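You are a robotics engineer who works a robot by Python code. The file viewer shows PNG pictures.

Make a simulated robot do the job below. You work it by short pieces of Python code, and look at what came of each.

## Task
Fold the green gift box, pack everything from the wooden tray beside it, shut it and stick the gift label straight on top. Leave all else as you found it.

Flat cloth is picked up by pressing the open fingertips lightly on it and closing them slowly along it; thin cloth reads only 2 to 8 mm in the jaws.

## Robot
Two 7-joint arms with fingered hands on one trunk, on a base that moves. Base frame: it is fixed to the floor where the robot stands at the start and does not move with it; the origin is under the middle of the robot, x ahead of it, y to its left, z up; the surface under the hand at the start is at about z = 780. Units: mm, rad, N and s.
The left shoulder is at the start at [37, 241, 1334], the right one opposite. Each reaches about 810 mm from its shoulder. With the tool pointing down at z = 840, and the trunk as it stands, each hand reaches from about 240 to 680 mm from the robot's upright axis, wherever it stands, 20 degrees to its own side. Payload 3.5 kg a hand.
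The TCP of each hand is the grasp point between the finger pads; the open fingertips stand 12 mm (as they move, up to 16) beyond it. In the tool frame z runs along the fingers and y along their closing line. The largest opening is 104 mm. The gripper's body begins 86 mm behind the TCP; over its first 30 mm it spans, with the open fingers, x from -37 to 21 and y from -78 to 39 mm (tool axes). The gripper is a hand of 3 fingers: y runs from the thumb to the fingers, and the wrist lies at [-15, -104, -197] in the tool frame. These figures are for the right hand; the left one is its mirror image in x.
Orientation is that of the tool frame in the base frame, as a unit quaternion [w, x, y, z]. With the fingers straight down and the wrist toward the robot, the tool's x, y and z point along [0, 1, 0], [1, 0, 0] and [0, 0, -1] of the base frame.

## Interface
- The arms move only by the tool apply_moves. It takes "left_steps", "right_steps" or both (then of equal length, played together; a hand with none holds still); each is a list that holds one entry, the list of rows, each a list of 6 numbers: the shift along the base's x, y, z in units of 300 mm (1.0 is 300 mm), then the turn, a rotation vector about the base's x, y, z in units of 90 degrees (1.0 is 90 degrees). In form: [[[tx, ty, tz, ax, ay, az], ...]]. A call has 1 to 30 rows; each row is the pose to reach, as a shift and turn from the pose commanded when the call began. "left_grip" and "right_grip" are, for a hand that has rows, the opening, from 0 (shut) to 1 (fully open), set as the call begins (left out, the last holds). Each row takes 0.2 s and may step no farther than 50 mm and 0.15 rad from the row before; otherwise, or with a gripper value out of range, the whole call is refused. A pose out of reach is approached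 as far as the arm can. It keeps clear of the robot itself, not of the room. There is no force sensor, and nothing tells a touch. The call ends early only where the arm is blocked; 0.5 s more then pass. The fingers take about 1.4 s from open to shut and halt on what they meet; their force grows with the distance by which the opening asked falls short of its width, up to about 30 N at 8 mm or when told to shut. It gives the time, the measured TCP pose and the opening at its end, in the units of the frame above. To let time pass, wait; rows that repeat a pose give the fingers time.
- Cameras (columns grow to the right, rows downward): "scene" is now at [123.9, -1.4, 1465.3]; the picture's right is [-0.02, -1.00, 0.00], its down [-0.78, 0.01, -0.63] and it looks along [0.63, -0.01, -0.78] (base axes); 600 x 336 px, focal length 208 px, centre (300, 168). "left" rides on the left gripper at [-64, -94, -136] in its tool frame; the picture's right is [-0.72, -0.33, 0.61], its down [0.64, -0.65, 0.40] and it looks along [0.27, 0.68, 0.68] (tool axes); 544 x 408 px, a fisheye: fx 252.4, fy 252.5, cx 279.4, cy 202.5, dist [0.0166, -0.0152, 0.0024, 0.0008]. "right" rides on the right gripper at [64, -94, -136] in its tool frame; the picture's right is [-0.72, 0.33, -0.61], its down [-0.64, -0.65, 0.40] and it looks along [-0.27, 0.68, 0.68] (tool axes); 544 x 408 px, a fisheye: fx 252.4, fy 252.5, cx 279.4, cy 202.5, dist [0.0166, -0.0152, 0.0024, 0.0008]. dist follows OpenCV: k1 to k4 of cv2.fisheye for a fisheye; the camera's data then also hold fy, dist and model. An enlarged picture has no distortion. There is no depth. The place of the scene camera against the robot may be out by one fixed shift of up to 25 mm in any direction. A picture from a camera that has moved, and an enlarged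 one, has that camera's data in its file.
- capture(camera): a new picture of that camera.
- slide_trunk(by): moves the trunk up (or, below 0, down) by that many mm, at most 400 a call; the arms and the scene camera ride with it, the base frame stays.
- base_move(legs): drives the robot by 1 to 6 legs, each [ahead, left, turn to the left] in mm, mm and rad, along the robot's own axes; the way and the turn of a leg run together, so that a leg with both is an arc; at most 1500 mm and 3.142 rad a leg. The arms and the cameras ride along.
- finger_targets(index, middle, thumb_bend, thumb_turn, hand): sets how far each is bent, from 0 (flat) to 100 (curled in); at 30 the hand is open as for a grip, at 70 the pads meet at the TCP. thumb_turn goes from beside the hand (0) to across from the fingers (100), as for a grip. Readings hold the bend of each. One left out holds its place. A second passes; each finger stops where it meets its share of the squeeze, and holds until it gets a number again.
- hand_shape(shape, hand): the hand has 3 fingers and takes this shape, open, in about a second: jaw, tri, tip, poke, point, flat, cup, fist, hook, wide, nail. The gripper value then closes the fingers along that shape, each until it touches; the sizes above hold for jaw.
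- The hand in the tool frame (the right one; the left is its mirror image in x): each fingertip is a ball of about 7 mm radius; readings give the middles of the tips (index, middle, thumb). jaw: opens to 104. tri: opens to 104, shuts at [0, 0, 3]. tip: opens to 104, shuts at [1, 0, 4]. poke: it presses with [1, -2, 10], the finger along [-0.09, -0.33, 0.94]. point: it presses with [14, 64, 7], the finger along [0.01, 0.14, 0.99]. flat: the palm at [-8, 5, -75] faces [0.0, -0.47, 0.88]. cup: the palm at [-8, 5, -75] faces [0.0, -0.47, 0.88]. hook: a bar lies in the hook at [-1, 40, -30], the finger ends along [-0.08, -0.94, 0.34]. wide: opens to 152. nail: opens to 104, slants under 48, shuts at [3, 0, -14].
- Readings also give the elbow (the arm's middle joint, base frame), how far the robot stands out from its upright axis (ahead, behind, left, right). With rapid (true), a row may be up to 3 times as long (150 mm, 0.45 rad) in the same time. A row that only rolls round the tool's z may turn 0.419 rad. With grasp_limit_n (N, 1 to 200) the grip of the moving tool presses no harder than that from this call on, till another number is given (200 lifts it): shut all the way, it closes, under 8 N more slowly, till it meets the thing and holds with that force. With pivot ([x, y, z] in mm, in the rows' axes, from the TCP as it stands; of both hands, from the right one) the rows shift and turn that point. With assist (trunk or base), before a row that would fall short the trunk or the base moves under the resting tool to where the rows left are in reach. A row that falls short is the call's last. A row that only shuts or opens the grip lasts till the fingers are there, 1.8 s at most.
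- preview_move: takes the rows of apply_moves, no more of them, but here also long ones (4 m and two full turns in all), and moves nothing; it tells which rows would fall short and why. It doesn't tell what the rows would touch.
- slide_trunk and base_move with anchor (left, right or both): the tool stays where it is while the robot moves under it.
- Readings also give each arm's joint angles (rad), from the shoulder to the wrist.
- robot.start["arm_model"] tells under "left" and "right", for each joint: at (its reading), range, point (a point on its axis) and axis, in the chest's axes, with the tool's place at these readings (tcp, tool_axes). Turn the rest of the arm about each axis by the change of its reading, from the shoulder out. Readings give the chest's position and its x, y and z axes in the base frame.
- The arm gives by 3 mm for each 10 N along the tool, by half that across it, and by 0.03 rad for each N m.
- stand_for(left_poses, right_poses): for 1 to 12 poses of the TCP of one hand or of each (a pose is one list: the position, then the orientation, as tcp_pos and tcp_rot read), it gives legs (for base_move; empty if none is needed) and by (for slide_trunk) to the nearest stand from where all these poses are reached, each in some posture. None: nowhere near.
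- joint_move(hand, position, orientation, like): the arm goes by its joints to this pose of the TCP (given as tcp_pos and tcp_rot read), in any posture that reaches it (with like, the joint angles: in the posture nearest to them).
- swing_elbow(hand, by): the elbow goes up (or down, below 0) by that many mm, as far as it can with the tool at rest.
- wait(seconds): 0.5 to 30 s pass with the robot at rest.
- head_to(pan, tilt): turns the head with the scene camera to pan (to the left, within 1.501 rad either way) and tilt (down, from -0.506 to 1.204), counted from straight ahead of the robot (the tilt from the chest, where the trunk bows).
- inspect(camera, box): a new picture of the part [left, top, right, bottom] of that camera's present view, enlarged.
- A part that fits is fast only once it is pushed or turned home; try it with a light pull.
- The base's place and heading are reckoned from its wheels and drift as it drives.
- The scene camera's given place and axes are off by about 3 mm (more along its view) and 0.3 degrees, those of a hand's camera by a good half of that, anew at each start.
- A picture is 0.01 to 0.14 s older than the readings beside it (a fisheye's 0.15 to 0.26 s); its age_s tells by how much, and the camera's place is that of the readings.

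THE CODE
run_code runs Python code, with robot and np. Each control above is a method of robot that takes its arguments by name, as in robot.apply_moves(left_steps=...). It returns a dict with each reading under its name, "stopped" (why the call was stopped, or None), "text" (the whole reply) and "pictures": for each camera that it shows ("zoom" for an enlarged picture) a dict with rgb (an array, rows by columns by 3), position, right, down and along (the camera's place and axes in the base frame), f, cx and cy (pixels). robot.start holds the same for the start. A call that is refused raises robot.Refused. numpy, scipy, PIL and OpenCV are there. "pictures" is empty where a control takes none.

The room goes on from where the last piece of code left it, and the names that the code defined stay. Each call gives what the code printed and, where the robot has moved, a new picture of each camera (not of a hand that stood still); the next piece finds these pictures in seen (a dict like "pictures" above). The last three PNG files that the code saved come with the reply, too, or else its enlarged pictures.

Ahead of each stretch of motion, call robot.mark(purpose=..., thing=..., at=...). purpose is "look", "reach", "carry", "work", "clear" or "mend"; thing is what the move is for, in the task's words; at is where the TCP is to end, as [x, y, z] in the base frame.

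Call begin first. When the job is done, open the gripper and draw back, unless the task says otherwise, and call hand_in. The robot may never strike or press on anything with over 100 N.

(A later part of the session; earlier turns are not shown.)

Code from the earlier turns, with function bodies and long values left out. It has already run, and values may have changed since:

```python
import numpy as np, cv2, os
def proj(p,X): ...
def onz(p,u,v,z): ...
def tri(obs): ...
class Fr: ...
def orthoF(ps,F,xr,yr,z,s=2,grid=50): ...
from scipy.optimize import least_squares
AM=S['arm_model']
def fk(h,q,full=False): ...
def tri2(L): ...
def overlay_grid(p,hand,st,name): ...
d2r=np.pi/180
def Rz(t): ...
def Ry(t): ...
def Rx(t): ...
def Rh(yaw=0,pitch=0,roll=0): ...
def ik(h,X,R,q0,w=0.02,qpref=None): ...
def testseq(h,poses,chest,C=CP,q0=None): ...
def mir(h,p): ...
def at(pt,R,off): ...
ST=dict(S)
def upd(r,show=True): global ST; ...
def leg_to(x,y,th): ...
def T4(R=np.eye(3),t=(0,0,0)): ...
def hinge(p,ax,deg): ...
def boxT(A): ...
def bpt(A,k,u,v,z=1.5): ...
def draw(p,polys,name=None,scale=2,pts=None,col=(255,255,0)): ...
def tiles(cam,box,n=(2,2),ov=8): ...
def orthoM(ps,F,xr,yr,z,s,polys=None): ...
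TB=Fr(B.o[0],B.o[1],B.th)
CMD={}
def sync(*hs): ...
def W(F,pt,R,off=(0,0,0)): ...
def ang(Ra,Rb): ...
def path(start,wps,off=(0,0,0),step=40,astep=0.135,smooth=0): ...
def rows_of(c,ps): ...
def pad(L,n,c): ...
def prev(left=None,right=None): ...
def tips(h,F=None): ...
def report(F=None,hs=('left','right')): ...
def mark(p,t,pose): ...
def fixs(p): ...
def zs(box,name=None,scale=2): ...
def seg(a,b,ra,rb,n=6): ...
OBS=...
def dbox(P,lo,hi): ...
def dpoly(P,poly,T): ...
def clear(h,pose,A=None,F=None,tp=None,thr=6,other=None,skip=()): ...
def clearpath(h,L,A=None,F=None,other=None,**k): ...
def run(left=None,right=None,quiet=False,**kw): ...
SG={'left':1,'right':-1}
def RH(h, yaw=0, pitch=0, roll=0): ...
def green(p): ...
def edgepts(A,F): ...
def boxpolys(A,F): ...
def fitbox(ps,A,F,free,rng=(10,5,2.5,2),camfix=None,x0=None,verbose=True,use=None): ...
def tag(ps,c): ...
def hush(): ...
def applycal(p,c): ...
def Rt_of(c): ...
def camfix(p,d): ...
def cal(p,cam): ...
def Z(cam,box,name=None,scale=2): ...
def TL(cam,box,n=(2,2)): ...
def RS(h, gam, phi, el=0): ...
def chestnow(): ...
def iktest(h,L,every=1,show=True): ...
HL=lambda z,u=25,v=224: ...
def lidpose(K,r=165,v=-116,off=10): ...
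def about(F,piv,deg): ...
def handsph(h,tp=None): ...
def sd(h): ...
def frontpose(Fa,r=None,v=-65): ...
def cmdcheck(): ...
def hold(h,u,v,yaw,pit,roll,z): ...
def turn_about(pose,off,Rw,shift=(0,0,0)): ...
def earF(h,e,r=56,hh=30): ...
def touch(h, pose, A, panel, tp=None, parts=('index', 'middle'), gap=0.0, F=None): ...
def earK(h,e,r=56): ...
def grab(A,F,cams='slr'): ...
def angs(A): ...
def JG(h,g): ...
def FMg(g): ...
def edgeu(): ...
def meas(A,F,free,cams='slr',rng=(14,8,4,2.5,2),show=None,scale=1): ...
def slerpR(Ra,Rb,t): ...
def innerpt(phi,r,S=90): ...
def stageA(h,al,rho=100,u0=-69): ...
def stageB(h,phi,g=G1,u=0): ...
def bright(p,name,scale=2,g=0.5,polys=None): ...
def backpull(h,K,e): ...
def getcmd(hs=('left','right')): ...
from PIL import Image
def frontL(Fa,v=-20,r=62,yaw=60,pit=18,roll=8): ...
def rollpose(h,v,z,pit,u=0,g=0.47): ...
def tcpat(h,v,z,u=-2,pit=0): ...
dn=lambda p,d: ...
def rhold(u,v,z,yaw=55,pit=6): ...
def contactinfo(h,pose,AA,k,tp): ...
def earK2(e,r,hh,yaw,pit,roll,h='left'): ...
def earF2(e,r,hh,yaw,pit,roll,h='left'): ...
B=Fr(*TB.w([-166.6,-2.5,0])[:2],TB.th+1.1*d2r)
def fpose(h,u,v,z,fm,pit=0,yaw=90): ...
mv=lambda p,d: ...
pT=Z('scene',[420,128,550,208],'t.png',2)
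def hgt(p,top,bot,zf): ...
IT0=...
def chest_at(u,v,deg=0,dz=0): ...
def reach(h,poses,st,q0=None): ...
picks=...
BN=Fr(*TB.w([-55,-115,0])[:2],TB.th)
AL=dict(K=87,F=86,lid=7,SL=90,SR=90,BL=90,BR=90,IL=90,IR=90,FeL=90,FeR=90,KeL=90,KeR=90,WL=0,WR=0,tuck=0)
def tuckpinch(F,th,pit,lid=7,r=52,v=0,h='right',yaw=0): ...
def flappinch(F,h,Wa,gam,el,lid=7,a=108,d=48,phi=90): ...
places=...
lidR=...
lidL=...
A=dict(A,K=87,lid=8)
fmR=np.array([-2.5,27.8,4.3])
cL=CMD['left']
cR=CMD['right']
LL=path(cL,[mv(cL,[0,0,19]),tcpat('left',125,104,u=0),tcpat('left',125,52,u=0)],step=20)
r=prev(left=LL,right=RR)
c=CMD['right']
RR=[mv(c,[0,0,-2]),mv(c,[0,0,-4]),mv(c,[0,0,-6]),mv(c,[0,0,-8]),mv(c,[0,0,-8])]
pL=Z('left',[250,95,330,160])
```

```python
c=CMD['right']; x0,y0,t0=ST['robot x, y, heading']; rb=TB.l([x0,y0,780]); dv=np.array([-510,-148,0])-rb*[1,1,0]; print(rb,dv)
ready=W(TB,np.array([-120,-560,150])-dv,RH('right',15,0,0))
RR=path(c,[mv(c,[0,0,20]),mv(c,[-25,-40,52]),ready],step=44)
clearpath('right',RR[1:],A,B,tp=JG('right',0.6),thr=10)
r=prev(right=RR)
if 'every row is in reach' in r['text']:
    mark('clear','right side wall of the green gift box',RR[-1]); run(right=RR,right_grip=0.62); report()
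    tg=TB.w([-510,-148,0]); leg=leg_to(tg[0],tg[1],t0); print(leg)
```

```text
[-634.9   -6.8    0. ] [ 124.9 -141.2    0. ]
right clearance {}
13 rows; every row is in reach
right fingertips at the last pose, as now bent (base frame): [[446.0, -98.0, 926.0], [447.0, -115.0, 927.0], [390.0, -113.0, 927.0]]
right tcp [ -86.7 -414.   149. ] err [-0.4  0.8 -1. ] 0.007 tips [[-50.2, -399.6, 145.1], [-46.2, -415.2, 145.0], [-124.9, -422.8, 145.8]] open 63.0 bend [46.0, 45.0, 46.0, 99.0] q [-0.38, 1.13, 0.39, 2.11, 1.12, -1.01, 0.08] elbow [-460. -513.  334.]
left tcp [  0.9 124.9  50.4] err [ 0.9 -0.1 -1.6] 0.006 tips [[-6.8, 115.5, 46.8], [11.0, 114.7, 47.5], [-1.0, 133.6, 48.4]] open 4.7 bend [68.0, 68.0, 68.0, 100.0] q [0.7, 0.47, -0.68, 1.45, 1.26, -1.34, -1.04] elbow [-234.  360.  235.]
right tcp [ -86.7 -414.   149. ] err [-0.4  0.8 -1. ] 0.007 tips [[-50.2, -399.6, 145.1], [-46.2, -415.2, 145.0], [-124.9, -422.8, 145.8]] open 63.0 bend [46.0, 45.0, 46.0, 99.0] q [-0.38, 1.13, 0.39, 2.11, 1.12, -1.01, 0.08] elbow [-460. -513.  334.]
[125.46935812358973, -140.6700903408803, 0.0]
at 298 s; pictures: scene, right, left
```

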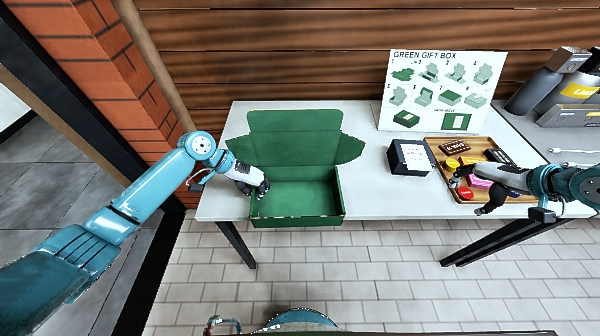

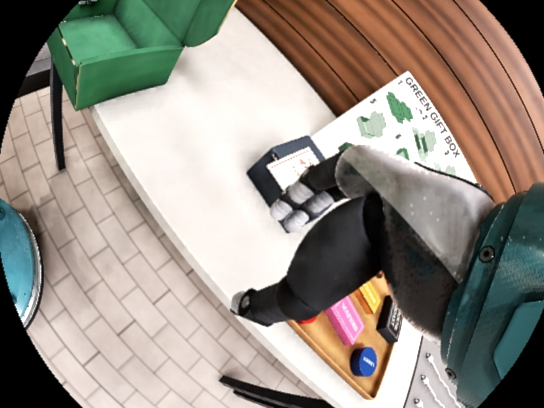

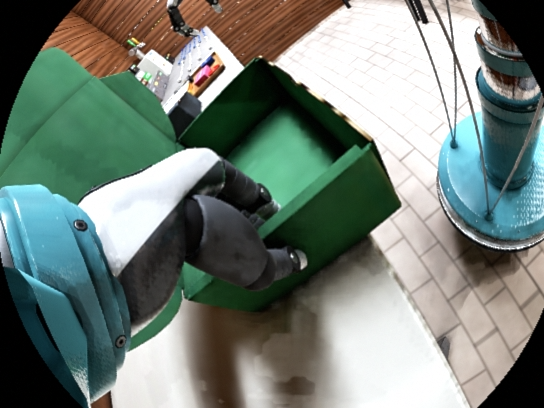

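```python
V2={'scene_tray':pT,'right_tray':Z('right',[285,255,425,405]),'scene_label':Z('scene',[380,130,440,182]),'right_label':Z('right',[240,128,335,215])}
mark('carry','green gift box',(CMD['left'][0]+TB.R@dv,CMD['left'][1]))
x0,y0,t0=ST['robot x, y, heading']; Rb=Fr(x0,y0,t0); loc={h:(Rb.l(CMD[h][0]),Rb.R.T@CMD[h][1]) for h in CMD}; Bloc=(Rb.l(B.o),B.th-t0)
r=upd(robot.base_move(legs=[leg]))
x1,y1,t1=ST['robot x, y, heading']; Rb=Fr(x1,y1,t1)
for h in CMD: CMD[h]=(Rb.w(loc[h][0]),Rb.R@loc[h][1])
B=Fr(*Rb.w(Bloc[0])[:2],Bloc[1]+t1); report()
A6,B6=meas(A,B,['u','v','th','F','K','lid','WR','WL'],'slr',rng=(20,14,10,6,3,2),show='m.png',scale=2)
```

```text
time: 299.9
left_tcp_pos: [662.9, 270.3, 829.2]
left_tcp_rot: [0.0, 0.999, -0.043, -0.003]
left_opening: 4.4
left_shape: jaw
left_bend: [69.0, 68.0, 68.0, 100.0]
left_fingertips: [[-7.7, 9.4, 3.6], [12.1, 10.1, 3.4], [-0.1, -8.2, 2.2]]
left_joint angles: [0.703, 0.473, -0.684, 1.452, 1.265, -1.344, -1.047]
left_elbow: [453.3, 522.5, 1015.9]
right_tcp_pos: [530.9, -258.5, 928.5]
right_tcp_rot: [-0.002, 0.65, 0.76, 0.0]
right_opening: 63.0
right_shape: jaw
right_bend: [46.0, 45.0, 46.0, 99.0]
right_fingertips: [[5.4, 38.9, 3.9], [-10.7, 39.1, 3.9], [0.4, -39.2, 3.2]]
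right_joint angles: [-0.379, 1.127, 0.384, 2.11, 1.119, -1.007, 0.084]
right_elbow: [154.6, -326.8, 1115.1]
trunk travel left (down, up): [-330.0, 424.0]
robot x, y, heading: [184.8, 189.6, -0.105]
stands out: [531.0, 240.0, 438.0, 589.0]
chest position: [221.1, 185.0, 1235.9]
chest axes: [[0.9887, -0.1071, -0.1051], [0.1077, 0.9942, 0.0003], [0.1044, -0.0116, 0.9945]]
head pan, tilt: [-0.016, 0.89]
left tcp [  1.6 124.2  49.2] err [ 1.6 -0.8 -2.8] 0.007 tips [[-6.2, 114.8, 45.6], [13.6, 114.0, 45.7], [1.5, 132.4, 47.0]] open 4.4 bend [69.0, 68.0, 68.0, 100.0] q [0.7, 0.47, -0.68, 1.45, 1.26, -1.34, -1.05] elbow [-228.  358.  236.]
right tcp [ -86.7 -413.7  148.5] err [-0.5  1.1 -1.5] 0.006 tips [[-50.2, -399.2, 144.5], [-46.2, -414.9, 144.5], [-124.9, -422.5, 145.4]] open 63.0 bend [46.0, 45.0, 46.0, 99.0] q [-0.38, 1.13, 0.38, 2.11, 1.12, -1.01, 0.08] elbow [-456. -512.  335.]
fit n 694 med 1.1 delta {'u': -2.1, 'v': -2.43, 'th': -1.98, 'F': -0.3, 'K': 1.13, 'lid': -0.33, 'WR': 0.0, 'WL': -0.82} | pose in TB [ -43.  -143.8] -0.76 {'K': 88.1, 'lid': 7.7, 'KeR': 90.0, 'WR': 11.9, 'F': 85.7, 'SR': 90.0, 'BR': 90.0, 'IR': 90.0, 'FeL': 90.0, 'FeR': 90.0, 'KeL': 90.0, 'WL': -2.1, 'SL': 90.0, 'BL': 90.0, 'IL': 90.0} {'tuck': 45, 'WL': 16, 'K': 16, 'FeL': 36, 'SL': 49, 'IL': 10, 'base': 131, 'F': 150, 'lid': 11, 'WR': 56, 'SR': 91, 'FeR': 11, 'IR': 18, 'KeL': 34, 'KeR': 20}
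at 300 s; pictures: scene, right, left, m.png
```

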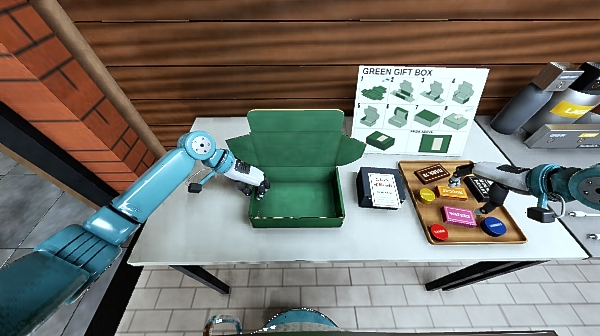

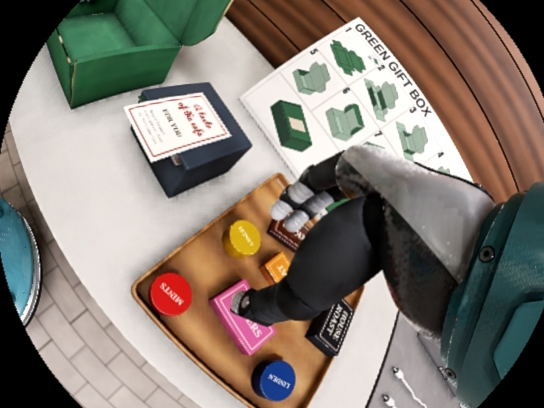

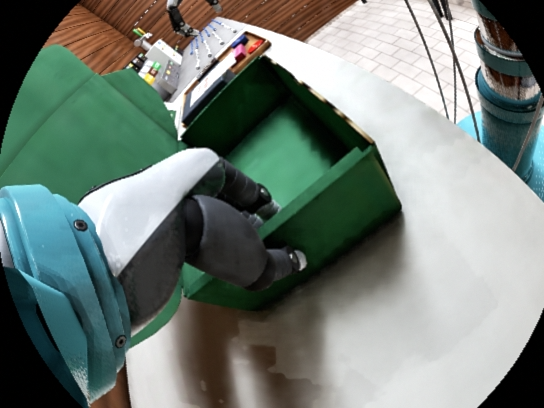

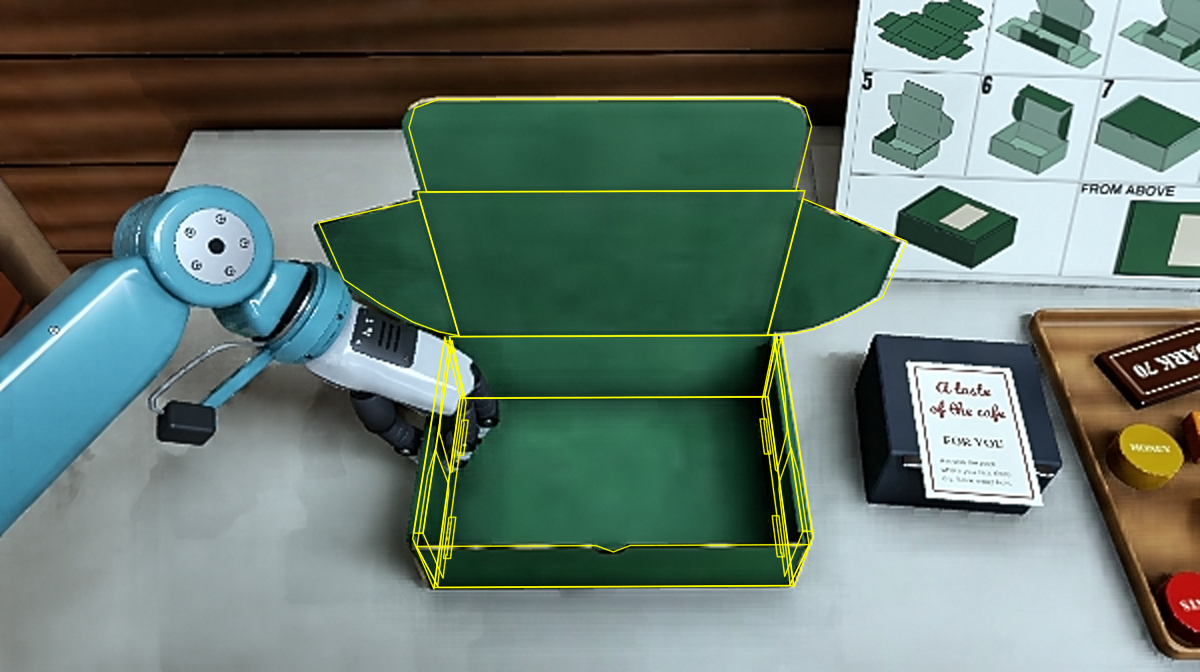

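```python
B=B6; A=angs(A6)
pS=Z('scene',[394,155,534,250],'t.png',2)
pR=Z('right',[120,165,370,408],'tr.png',2)
V3={'scene_tray':pS,'right_tray':pR,'scene_label':Z('scene',[350,160,412,216]),'right_label':Z('right',[115,72,260,205])}
print(pS['rgb'].shape,pR['rgb'].shape)
```

```text
(336, 600, 3) (544, 544, 3)
at 300 s; pictures: t.png, tr.png
```

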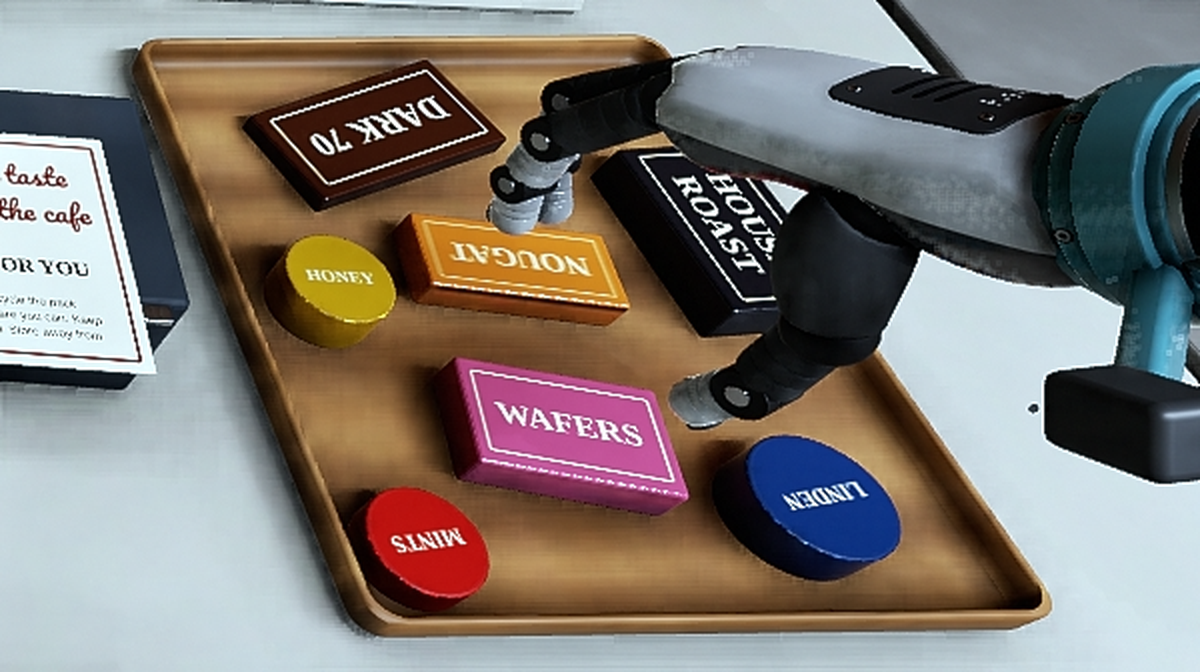

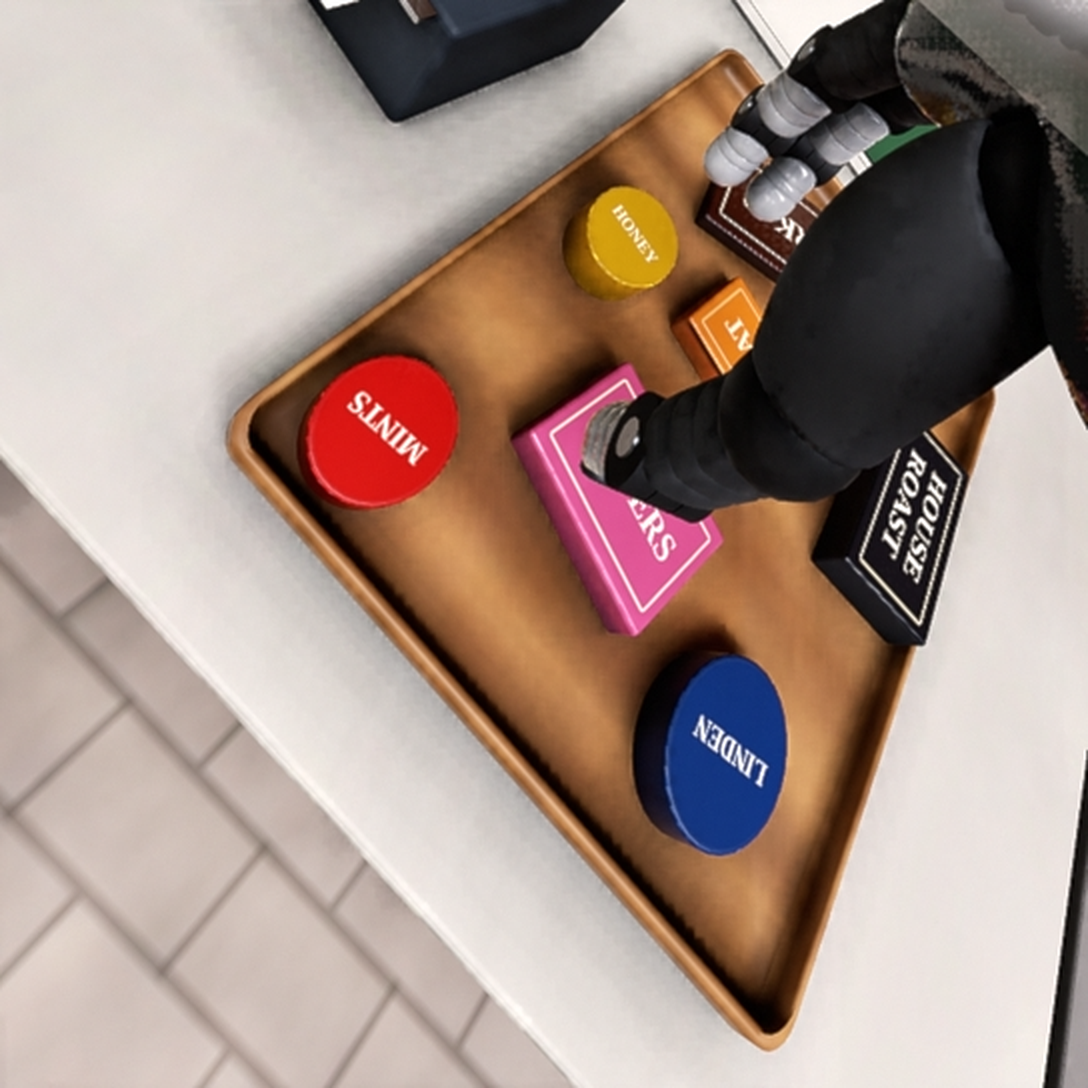

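```python
def T2(s,r,ps=None):
    X,e=tri([(pS,s[0]/2,s[1]/2),(pR,r[0]/2,r[1]/2)]); return TB.l(X).round(1),np.round(e,1)
for n,s,r in [('waf BL',(457,358),(629,364)),('waf FL',(480,458),(519,437)),('waf FR',(690,499),(634,635)),('waf BR',(655,393),(723,539)),('waf FLb',(457,479),(511,441)),
              ('nou BL',(411,214),(740,278)),('nou FL',(432,284),(688,318)),('nou FLb',(411,302),(671,327)),('dark F',(325,199),(700,213)),('dark Fb',(317,211),(697,222)),('roast FLb',(703,337),(812,562)),('roast FL',(739,311),(846,558)),
              ('tray FL',(378,622),(236,430)),('tray FR',(1044,608),(778,1042)),('tray BL',(146,42),(729,52))]:
    print(n,*T2(s,r))
def circ(obs,x0):
    f=lambda x:[np.linalg.norm(TB.l(onz(p,a/2,b/2,780+x[2]))[:2]-x[:2])-x[3] for p,P in obs for a,b in P]
    so=least_squares(f,x0); return so.x.round(1),np.abs(so.fun).max().round(1)
print('mints',*circ([(pS,[(365,520),(410,488),(490,560),(447,597)]),(pR,[(400,355),(459,415),(365,508),(308,450)])],[-158,-537,28,24]))
print('honey',*circ([(pS,[(285,268),(326,236),(397,288),(356,323)]),(pR,[(625,186),(678,243),(640,288),(591,228)])],[-42,-546,36,24]))
print('linden',*circ([(pS,[(746,470),(795,435),(901,525),(855,562)]),(pR,[(720,653),(787,750),(722,854),(666,755)])],[-146,-695,36,31]))
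print(TB.l(pS['position']),TB.l(pR['position']))
```

```text
waf BL [ -72.2 -590.2   22.1] [0.3 0.3]
waf FL [-121.9 -576.4   24.7] [2. 2.]
waf FR [-137.6 -655.    22.7] [0.5 0.5]
waf BR [ -91.  -665.2   24.2] [0.7 0.7]
waf FLb [-118.3 -580.6    1. ] [0.1 0.1]
nou BL [   4.4 -605.1   19.6] [0.5 0.5]
nou FL [ -33.8 -597.8   19.6] [0.2 0.2]
nou FLb [ -30.7 -600.2   -0.6] [0.6 0.6]
dark F [  14.  -569.2   17.1] [0.6 0.6]
dark Fb [  17.4 -573.1    4.6] [1. 1.]
roast FLb [ -51.5 -725.2   -1. ] [0.2 0.2]
roast FL [ -56.3 -717.2   30.3] [0.1 0.1]
tray FL [-180.5 -514.3   12.4] [0.9 0.9]
tray FR [-180.8 -781.    11.3] [0.8 0.8]
tray BL [ 112.1 -515.6   16.3] [1.8 1.8]
mints [-151.3 -543.9   18.3   23. ] 0.9
honey [ -33.  -553.7   25.7   23. ] 1.8
linden [-137.6 -709.5   22.5   27.3] 0.7
[-372.7 -143.8  589.3] [-222.1 -517.7  285.7]
at 300 s; pictures: none, as the robot has not moved
```

```python
print('disp foot',*T2((126,389),(396,122)))
tw=tips('right'); print(TB.l(tw).round(1)); print('scene px',(proj(pS,tw)*2).round(),'right px',(proj(pR,tw)*2).round())
a=draw(pS,None,None,2,pts=tw); b=draw(pR,None,None,2,pts=tw)
Image.fromarray(np.hstack([cv2.resize(a[130:450,440:780],None,fx=2,fy=2,interpolation=cv2.INTER_CUBIC),cv2.resize(b[100:520,550:870],(488,640),interpolation=cv2.INTER_CUBIC)])).save('a.png')
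```

```text
disp foot [ -72.2 -453.9    0.5] [1.2 1.2]
[[ -82.7 -541.5  144.5]
 [ -78.4 -557.   144.5]
 [-156.9 -566.3  145.4]]
scene px [[519. 222.]
 [556. 211.]
 [703. 406.]] right px [[723. 173.]
 [765. 208.]
 [616. 452.]]
at 300 s; pictures: a.png
```

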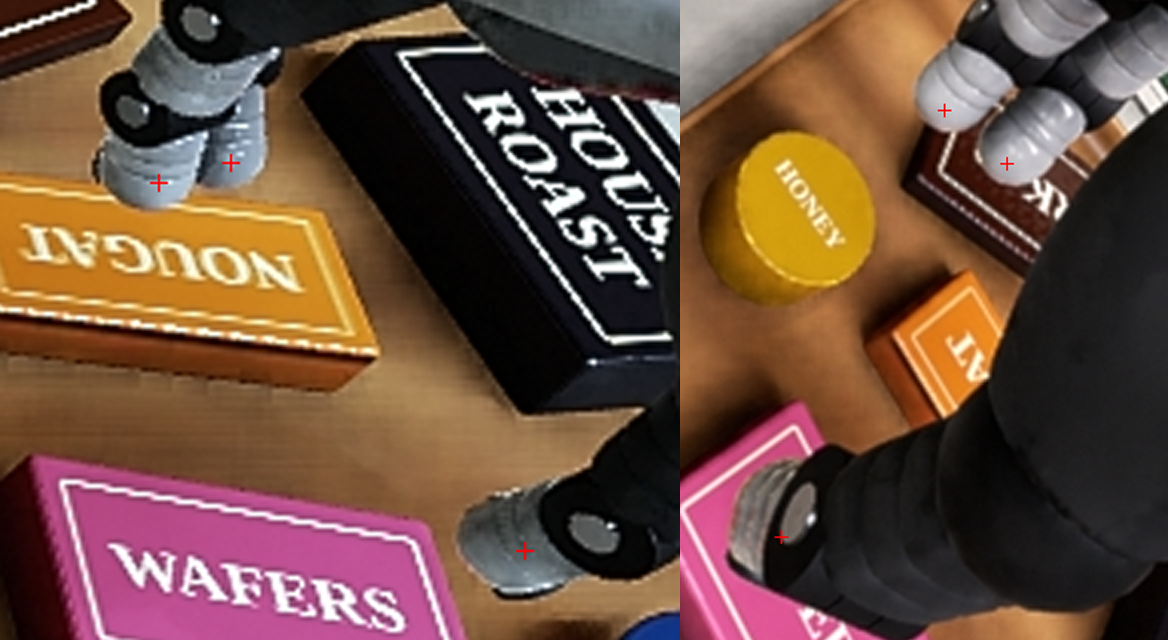

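```python
pR2=Z('right',[125,250,215,335])
a=orthoF([pR2],TB,(-200,-105),(-595,-500),13,s=6,grid=10); b=orthoF([pR2],TB,(-200,-105),(-595,-500),18.5,s=6,grid=10)
Image.fromarray(np.hstack([a,b])).save('a.png')
a=orthoF([pS],TB,(-200,130),(-800,-490),21,s=3,grid=50); Image.fromarray(a).save('b.png')
IT={}
for k,C,z in [('dark',[(251,116),(428,60),(505,137),(325,199)],15.5),('nougat',[(411,214),(596,235),(630,307),(432,284)],19.6),('wafers',[(457,358),(655,393),(690,499),(480,458)],23.3)]:
    P=np.array([TB.l(onz(pS,c[0]/2,c[1]/2,780+z)) for c in C]); e=np.roll(P,-1,0)-P
    print(k,P.mean(0).round(1),np.linalg.norm(e,axis=1).round(1),np.degrees(np.arctan2(e[:,1],e[:,0])).round(1))
print('roast',[TB.l(onz(pS,c[0]/2,c[1]/2,810.3)).round(1) for c in [(622,150),(739,311)]],[TB.l(onz(pR,c[0]/2,c[1]/2,810.3)).round(1) for c in [(846,558),(922,643),(970,480)]])
P=np.array([TB.l(onz(pT,c[0]/2,c[1]/2,810.3)) for c in IT0['roast'][0]]); print(P.round(1))
P=np.array([TB.l(onz(pT,c[0]/2,c[1]/2,803.3)) for c in IT0['wafers'][0]]); print(P.mean(0).round(1))
```

```text
dark [  58.1 -614.1   15.5] [109.1  52.  108.5  52.9] [ -71.7 -162.1  108.8   18.6]
nougat [ -21.7 -642.    19.6] [81.5 38.3 84.1 38.4] [-99.3 173.4  80.8 -10.4]
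wafers [-105.4 -621.8   23.3] [78.7 48.4 79.1 47.4] [-103.3  166.6   76.   -14. ]
roast [array([  31.1, -711.8,   30.3]), array([ -56.4, -717.1,   30.3])] [array([ -56.1, -717.3,   30.3]), array([ -53.7, -771.2,   30.3]), array([  32.3, -769.4,   30.3])]
[[  30.9 -713.3   30.3]
 [  33.  -770.1   30.3]
 [ -55.5 -772.    30.3]
 [ -56.1 -716.9   30.3]]
[-104.6 -623.9   23.3]
at 300 s; pictures: a.png, b.png
```

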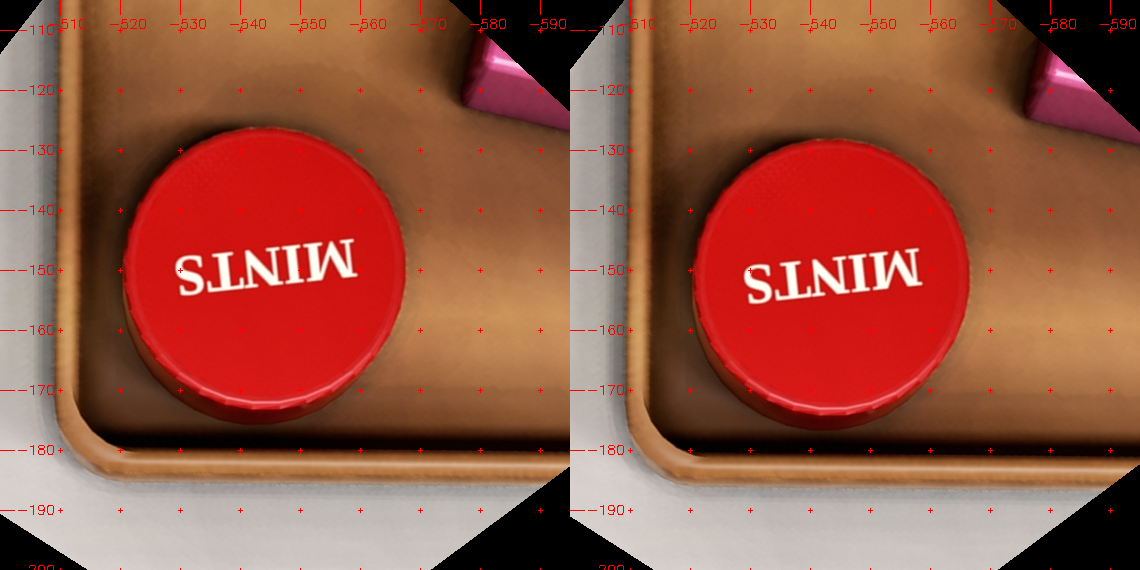

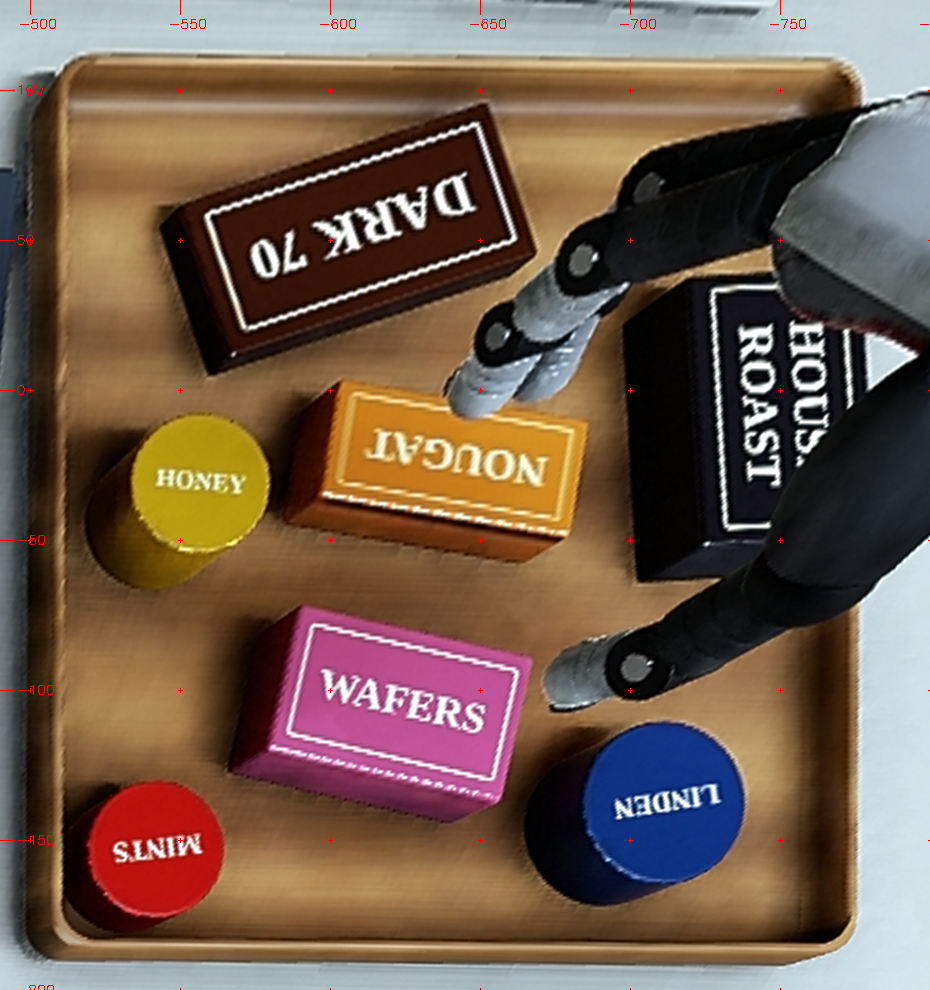

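```python
FLOOR=3.5
ITEMS={'dark':dict(c=(58.1,-614.1),yaw=18.5,w=52.5,l=109,h=13,zg=12.5,name='DARK 70 bar'),
 'honey':dict(c=(-33,-553.7),yaw=10,w=46,l=None,h=25,zg=17,name='HONEY tin'),
 'wafers':dict(c=(-105,-622.3),yaw=-13.6,w=48,l=79,h=22.5,zg=16,name='WAFERS pack'),
 'mints':dict(c=(-151.2,-544),yaw=-45,w=46,l=None,h=18.5,zg=14.5,name='MINTS tin'),
 'nougat':dict(c=(-21.8,-642),yaw=-9.5,w=38.4,l=83,h=20,zg=15,name='NOUGAT pack'),
 'roast':dict(c=(-11.5,-743.2),yaw=1.5,w=88,l=54.5,h=31,zg=21,name='HOUSE ROAST box'),
 'linden':dict(c=(-137.6,-709.5),yaw=-38,w=55,l=None,h=22.5,zg=16,name='LINDEN tin')}
PLACE={'dark':(-6,13,2.6,90),'honey':(21,13,15.6,58),'wafers':(-2,-64,2.6,0),'mints':(-33,13,15.6,62),'nougat':(-2,-64,25.1,0),'roast':(-2,76,2.6,0),'linden':(-2,75,33.6,12)}
ROLL={'dark':-10}
GP=np.array([0,0,4.])
def flow(start,wps,off=(0,0,0),vmax=44,amax=0.135,v0=14,v1=10,acc=12):
    # corner-rounded path through wps=[(pos,R,radius)], with eased start and end
    off=np.array(off,float); P=[start[0]+start[1]@off]+[w[0]+w[1]@off for w in wps]; Rs=[start[1]]+[w[1] for w in wps]; rad=[0]+[w[2] if len(w)>2 else 0 for w in wps]
    Ln=[max(np.linalg.norm(P[i+1]-P[i]),1e-6) for i in range(len(P)-1)]
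    at=lambda i,t:(P[i]+(P[i+1]-P[i])*t,slerpR(Rs[i],Rs[i+1],t))
    D=[]
    for i in range(len(Ln)):
        ta=min(rad[i]/Ln[i],0.5); tb=1-(min(rad[i+1]/Ln[i],0.5) if i+1<len(Ln) else 0)
        D+=[at(i,t) for t in np.linspace(ta,tb,30)]
        if tb<1:
            a=at(i,tb); c=at(i+1,min(rad[i+1]/Ln[i+1],0.5))
            for t in np.linspace(0,1,20)[1:-1]:
                D.append(((1-t)**2*a[0]+2*t*(1-t)*P[i+1]+t*t*c[0],slerpR(slerpR(a[1],Rs[i+1],t),slerpR(Rs[i+1],c[1],t),t)))
    X=np.array([d[0] for d in D]); Tc=np.array([d[0]-d[1]@off for d in D]); ds=np.maximum(np.linalg.norm(np.diff(X,axis=0),axis=1),np.linalg.norm(np.diff(Tc,axis=0),axis=1)); da=np.array([ang(D[i][1],D[i+1][1]) for i in range(len(D)-1)])
    s=np.r_[0,np.cumsum(ds)]; sm=(s[1:]+s[:-1])/2; v=np.minimum(vmax,np.minimum(np.sqrt(v0**2+2*acc*sm),np.sqrt(v1**2+2*acc*(s[-1]-sm))))
    t=np.r_[0,np.cumsum(np.maximum(ds/v,da/amax)+1e-9)]; n=int(np.ceil(t[-1])); out=[]
    for k in range(1,n+1):
        x=min(t[-1]*k/n,t[-1]); i=min(np.searchsorted(t,x,'right')-1,len(D)-2); f=(x-t[i])/(t[i+1]-t[i]); R=slerpR(D[i][1],D[i+1][1],f); out.append((X[i]+(X[i+1]-X[i])*f-R@off,R))
    return out
def pickpose(k,dz=0,d=(0,0)):
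    it=ITEMS[k]; return W(TB,[it['c'][0]+d[0],it['c'][1]+d[1],it['zg']+dz],RH('right',it['yaw'],0,ROLL.get(k,0)),GP)
def placepose(k,dz=0,du=0,dv=0):
    u,v,z,yaw=PLACE[k]; return W(B,[u+du,v+dv,z+ITEMS[k]['zg']-FLOOR+dz],RH('right',yaw,0,ROLL.get(k,0)),GP)
def gopen(k,m=12): return min(1.0,(ITEMS[k]['w']+m)/104)
def carry(k,start):
    pk=pickpose(k); pl=placepose(k); Rm=lambda t:slerpR(start[1],pl[1],t); pv=PLACE[k][1]
    up=(start[0]+[0,0,75],start[1],45)
    w1=(TB.w([-95,-470,128])-Rm(.3)@GP,Rm(.3),60); w2=(B.w([-38,min(-120,pv-70),126])-Rm(.8)@GP,Rm(.8),50)
    top=placepose(k,0,-10 if PLACE[k][0]>-20 else 0); top=(np.r_[top[0][:2],780+122],top[1],36)
    return flow(start,[up,w1,w2,top,placepose(k,26)+(10,),placepose(k,0.5)],GP,v0=12,v1=6)
def back(k,start,k2,goal=None):
    pk=pickpose(k2) if goal is None else goal; Rm=lambda t:slerpR(start[1],pk[1],t); pv=PLACE[k][1]
    up=(np.r_[(start[0]+B.R@[-10 if PLACE[k][0]>-20 else 0,0,0])[:2],780+118],start[1],30)
    w2=(B.w([-38,min(-120,pv-70),118])-Rm(.2)@GP,Rm(.2),50); w1=(TB.w([-95,-470,118])-Rm(.7)@GP,Rm(.7),60)
    return flow(start,[(start[0]+[0,0,24],start[1],10),up,w2,w1,(pk[0]+[0,0,72],pk[1],36),(pk[0]+[0,0,36],pk[1])],GP,v0=12,v1=16)
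OBS['disp']=((-108,-466,0),(46,-333,76)); OBS.pop('tray',None)
order=['dark','honey','wafers','mints','nougat','roast','linden']
for i,k in enumerate(order):
    L=carry(k,pickpose(k)); print(k,len(L),end=' '); clearpath('right',L,A,B,tp=JG('right',gopen(k,10)),thr=6,skip=('base',))
    o=iktest('right',flow(CMD['right'],[pickpose(k)],GP)[::3]+L,show=False); rg=np.array(AM['right']['range']); print('   ik err',round(max(x[1] for x in o),1),'margin',round(min(np.minimum(x[0]-rg[:,0],rg[:,1]-x[0]).min() for x in o),2))
    if i<6: L2=back(k,L[-1],order[i+1]); print('   back',len(L2),end=' '); clearpath('right',L2,A,B,tp=JG('right',gopen(k,10)),thr=6,skip=('base',))
```

```text
dark 19 right clearance {'index/table': (4.1, 18), 'thumb/table': (5.6, 18)}
   ik err 0.0 margin 0.33
   back 16 right clearance {}
honey 16 right clearance {}
   ik err 0.0 margin 0.33
   back 16 right clearance {}
wafers 16 right clearance {}
   ik err 0.0 margin 0.2
   back 13 right clearance {}
mints 20 right clearance {}
   ik err 0.0 margin 0.19
   back 17 right clearance {}
nougat 16 right clearance {}
   ik err 0.0 margin 0.2
   back 17 right clearance {}
roast 22 right clearance {}
   ik err 0.0 margin 0.21
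   back 20 right clearance {}
linden 20 right clearance {}
   ik err 0.0 margin 0.2
at 300 s; pictures: none, as the robot has not moved
```

```python
sync('right'); cL=CMD['left']
Lrest=W(B,[52,262,205],RS('left',18,90,-25),(0,0,3))
LL=[cL,cL]+flow(cL,[(cL[0]+[0,0,62]+B.R@[-4,0,0],cL[1],25),W(B,[-5,215,150],slerpR(B.R.T@cL[1],B.R.T@Lrest[1],0.35))+(40,),Lrest],v0=12,v1=16)
pk=pickpose('dark'); RR=flow(CMD['right'],[(pk[0]+[0,0,80],pk[1],36),(pk[0]+[0,0,36],pk[1])],GP)
clearpath('left',LL[2:],A,B,tp=JG('left',0.4),thr=6)
r=prev(left=LL,right=RR)
def look(k,name='a.png',R=70):
    it=ITEMS[k]; c=TB.w([it['c'][0],it['c'][1],it['h']]); out=[]
    if it['l']:
        y=np.array([np.cos(it['yaw']*d2r),np.sin(it['yaw']*d2r),0]); x=np.array([-y[1],y[0],0]); P=np.array([[*it['c'],0]])+np.array([a*it['w']/2*y+b*it['l']/2*x for a,b in((1,1),(1,-1),(-1,-1),(-1,1))])
    else: P=np.array([[it['c'][0]+it['w']/2*np.cos(t),it['c'][1]+it['w']/2*np.sin(t),0] for t in np.linspace(0,2*np.pi,24,endpoint=False)])
    polys={'t':TB.w(P+[0,0,it['h']+1.5]),'b':TB.w(P+[0,0,1.5])}
    for cam in('scene','right'):
        full=cal(robot.capture(camera=cam)['pictures'][cam],cam); uv=proj(full,c)[0]; rr=R*full['f']/np.linalg.norm(c-full['position'])*(1.25 if cam=='scene' else 1); Wd,Hd=(600,336) if cam=='scene' else (544,408)
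        p=Z(cam,[int(max(0,uv[0]-rr)),int(max(0,uv[1]-rr)),int(min(Wd,uv[0]+rr)),int(min(Hd,uv[1]+rr))]); im=draw(p,polys,None,2 if cam=='scene' else 672/p['rgb'].shape[0],pts=tips('right'),col=(0,255,255))
        if cam=='scene': im=im[:,230:970]
        out.append(im[:672])
    h=min(o.shape[0] for o in out); Image.fromarray(np.hstack([o[:h] for o in out])).save(name)
if 'every row is in reach' in r['text']:
    mark('reach','DARK 70 bar',pk); run(left=LL,right=RR,left_grip=0.4,right_grip=gopen('dark',13)); look('dark')
```

```text
left clearance {}
20 rows; every row is in reach
left fingertips at the last pose, as now bent (base frame): [[742.0, 396.0, 988.0], [741.0, 405.0, 972.0], [723.0, 397.0, 983.0]]
right fingertips at the last pose, as now bent (base frame): [[738.0, -320.0, 829.0], [741.0, -336.0, 832.0], [662.0, -343.0, 830.0]]
left tcp [ 52.9 263.5 201.4] err [ 1.8 -1.1 -4.9] 0.01 tips [[81.5, 265.2, 205.6], [79.8, 272.8, 189.3], [26.0, 252.1, 200.4]] open 40.1 bend [54.0, 54.0, 55.0, 100.0] q [0.13, 0.68, 0.04, 1.84, 1.34, -0.72, 0.65] elbow [-383.  426.  221.]
right tcp [ 106.8 -468.5   55.1] err [-0.3 -0.2  2.7] 0.003 tips [[142.9, -450.8, 49.8], [147.4, -466.3, 53.1], [68.6, -482.0, 52.0]] open 63.9 bend [45.0, 45.0, 45.0, 99.0] q [0.63, 0.81, -0.41, 1.18, 0.98, -0.87, -0.44] elbow [-277. -459.  281.]
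at 305 s; pictures: scene, right, left, a.png
```

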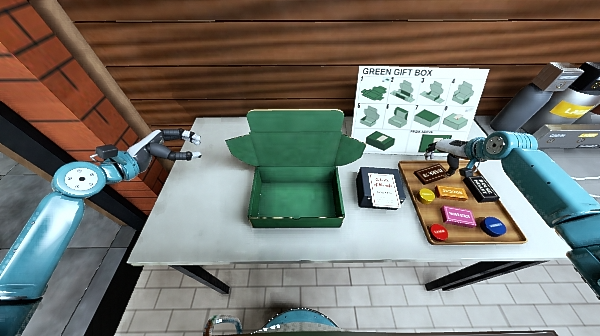

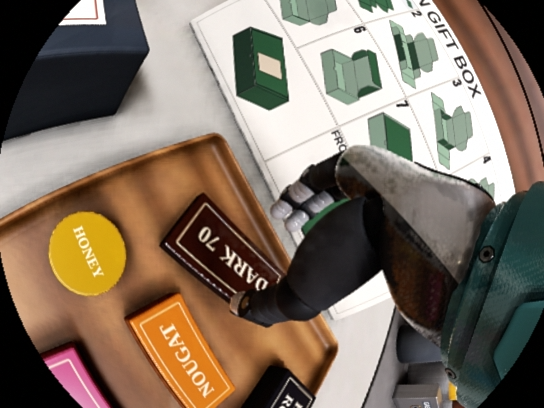

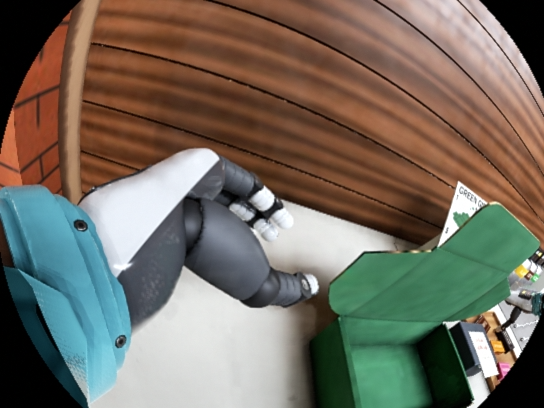

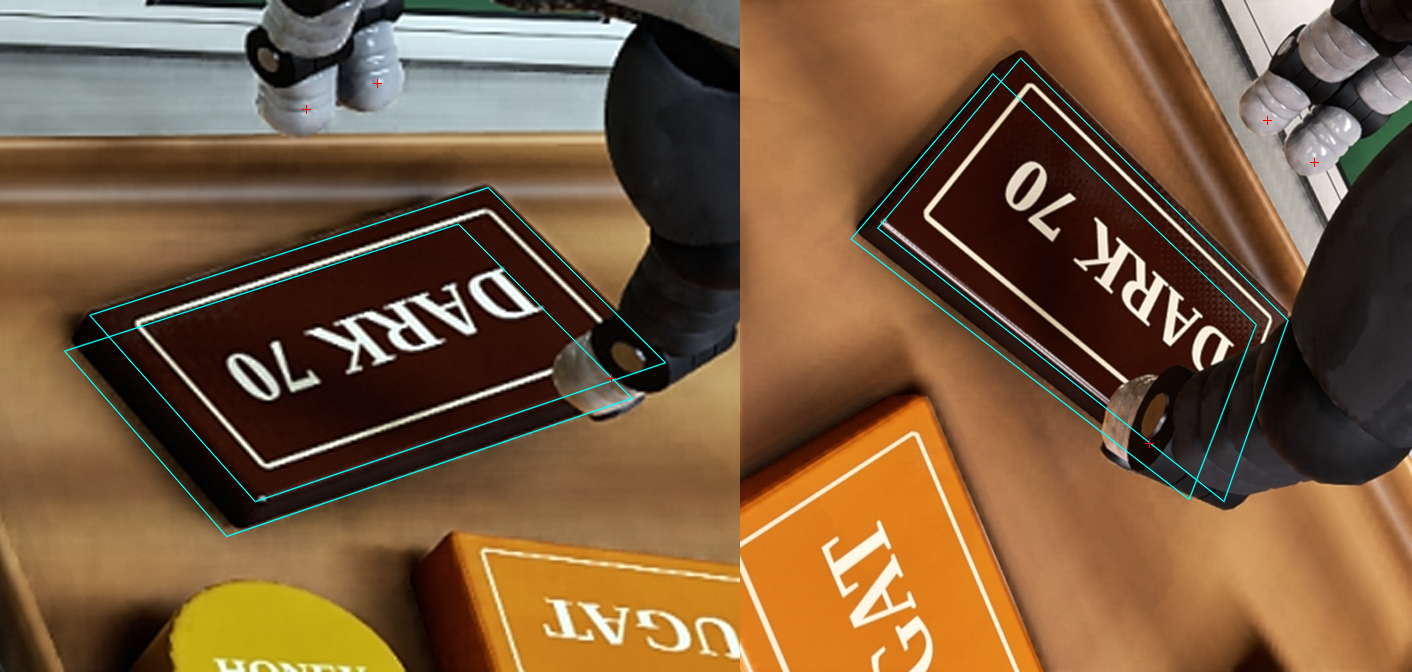

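```python
err=lambda h:np.array(ST[h+'_tcp_pos'])-CMD[h][0]
def sub(p,e): return (p[0]-e,p[1])
def grasp(k,d=(0,0),lim=14):
    e=err('right'); pk=sub(pickpose(k,0,d),e); L=flow(CMD['right'],[pk],GP,v0=14,v1=6)
    mark('reach',ITEMS[k]['name'],pk); run(right=L,quiet=True); print('down',TB.l(tips('right')).round(1).tolist(),(err('right')-e).round(1))
    run(right=[CMD['right']],right_grip=0.0,grasp_limit_n=lim,quiet=True); print('shut',TB.l(tips('right')).round(1).tolist(),ST['right_opening'],ST['right_bend'],ST['time'])
grasp('dark',d=(0.5,0)); look('dark')
```

```text
down [[92.3, -597.2, 12.9], [94.9, -614.0, 16.3], [17.5, -627.4, 14.9]] [-2.5 -0.7  1.7]
shut [[86.6, -597.1, 11.4], [91.8, -613.6, 14.3], [27.4, -623.5, 13.6]] 50.8 [51.0, 51.0, 50.0, 100.0] 307.3
at 307 s; pictures: scene, right, a.png
```

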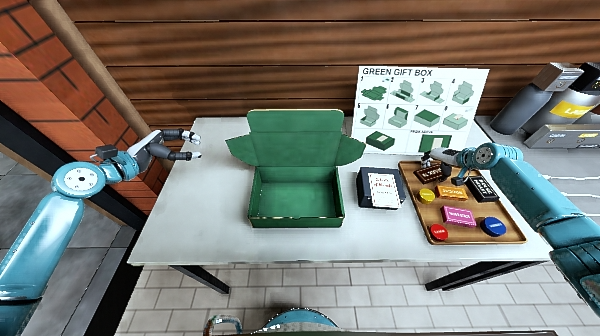

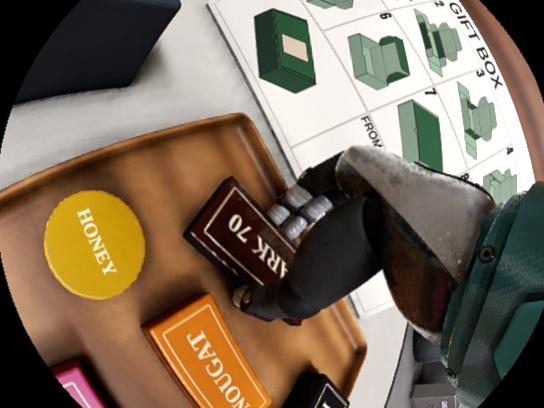

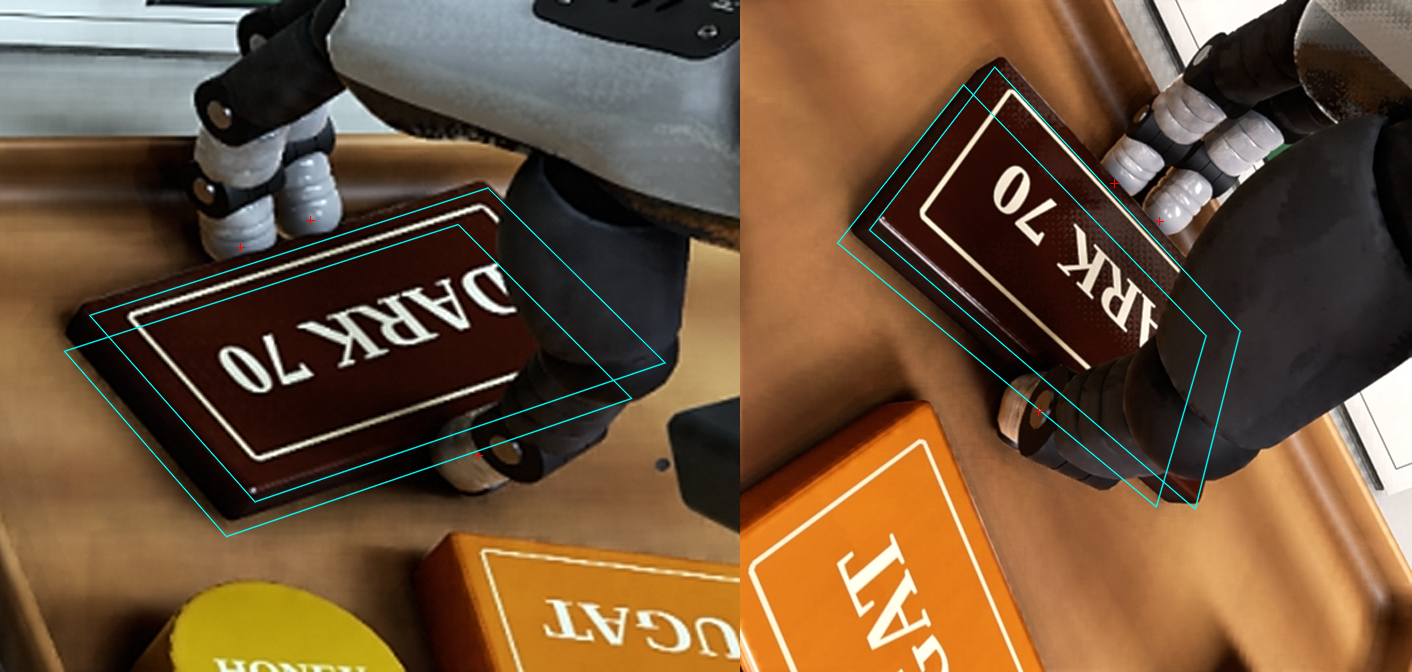

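```python
LC=carry('dark',CMD['right']); mark('carry','DARK 70 bar',LC[-1]); run(right=LC[:3])
Z('right',[170,150,340,330],'zr.png',1)
```

```text
right tcp [  91.  -455.    88.9] err [-0.3 -2.1 -1.4] 0.005 tips [[117.5, -438.9, 83.7], [124.7, -453.9, 86.6], [60.9, -467.2, 86.0]] open 49.0 bend [52.0, 51.0, 52.0, 100.0] q [0.56, 0.89, -0.38, 1.39, 0.99, -0.96, -0.35] elbow [-296. -476.  288.]
at 309 s; pictures: scene, right, zr.png
```

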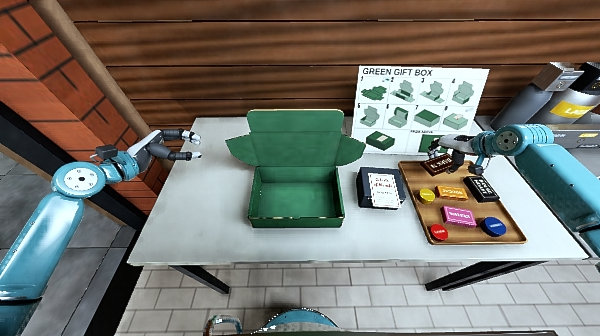

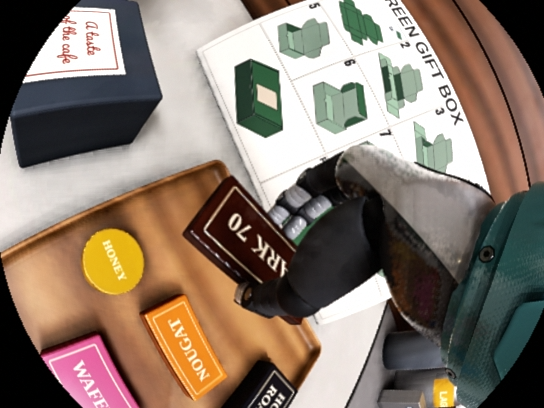

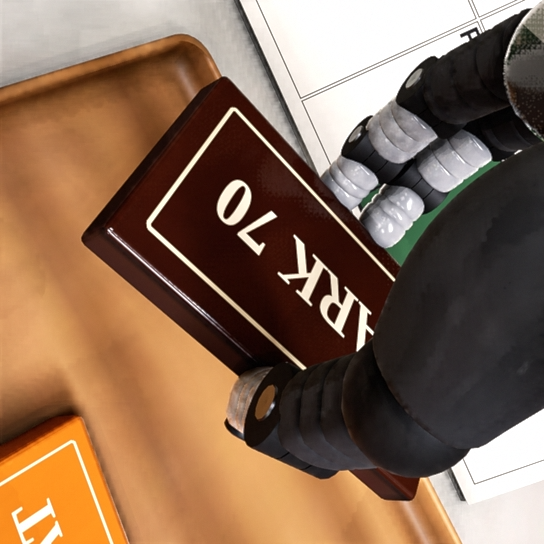

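```python
run(right=LC[3:]); print(B.l(placepose('dark',0.5)[0]))
def lookbox(name='b.png'):
    p=Z('scene',[245,160,350,232]); bright(p,name,2,0.6)
lookbox()
```

```text
right tcp [-6.5 11.5 16.2] err [ 0.2 -1.5  0.2] 0.009 tips [[-11.8, 42.1, 11.2], [5.5, 42.5, 14.0], [-6.2, -21.0, 13.1]] open 49.0 bend [52.0, 51.0, 52.0, 100.0] q [0.73, 0.23, -0.97, 1.41, 0.98, -1.04, -0.85] elbow [-219. -295.  222.]
[-6.7 13.  16. ]
at 312 s; pictures: scene, right, b.png
```

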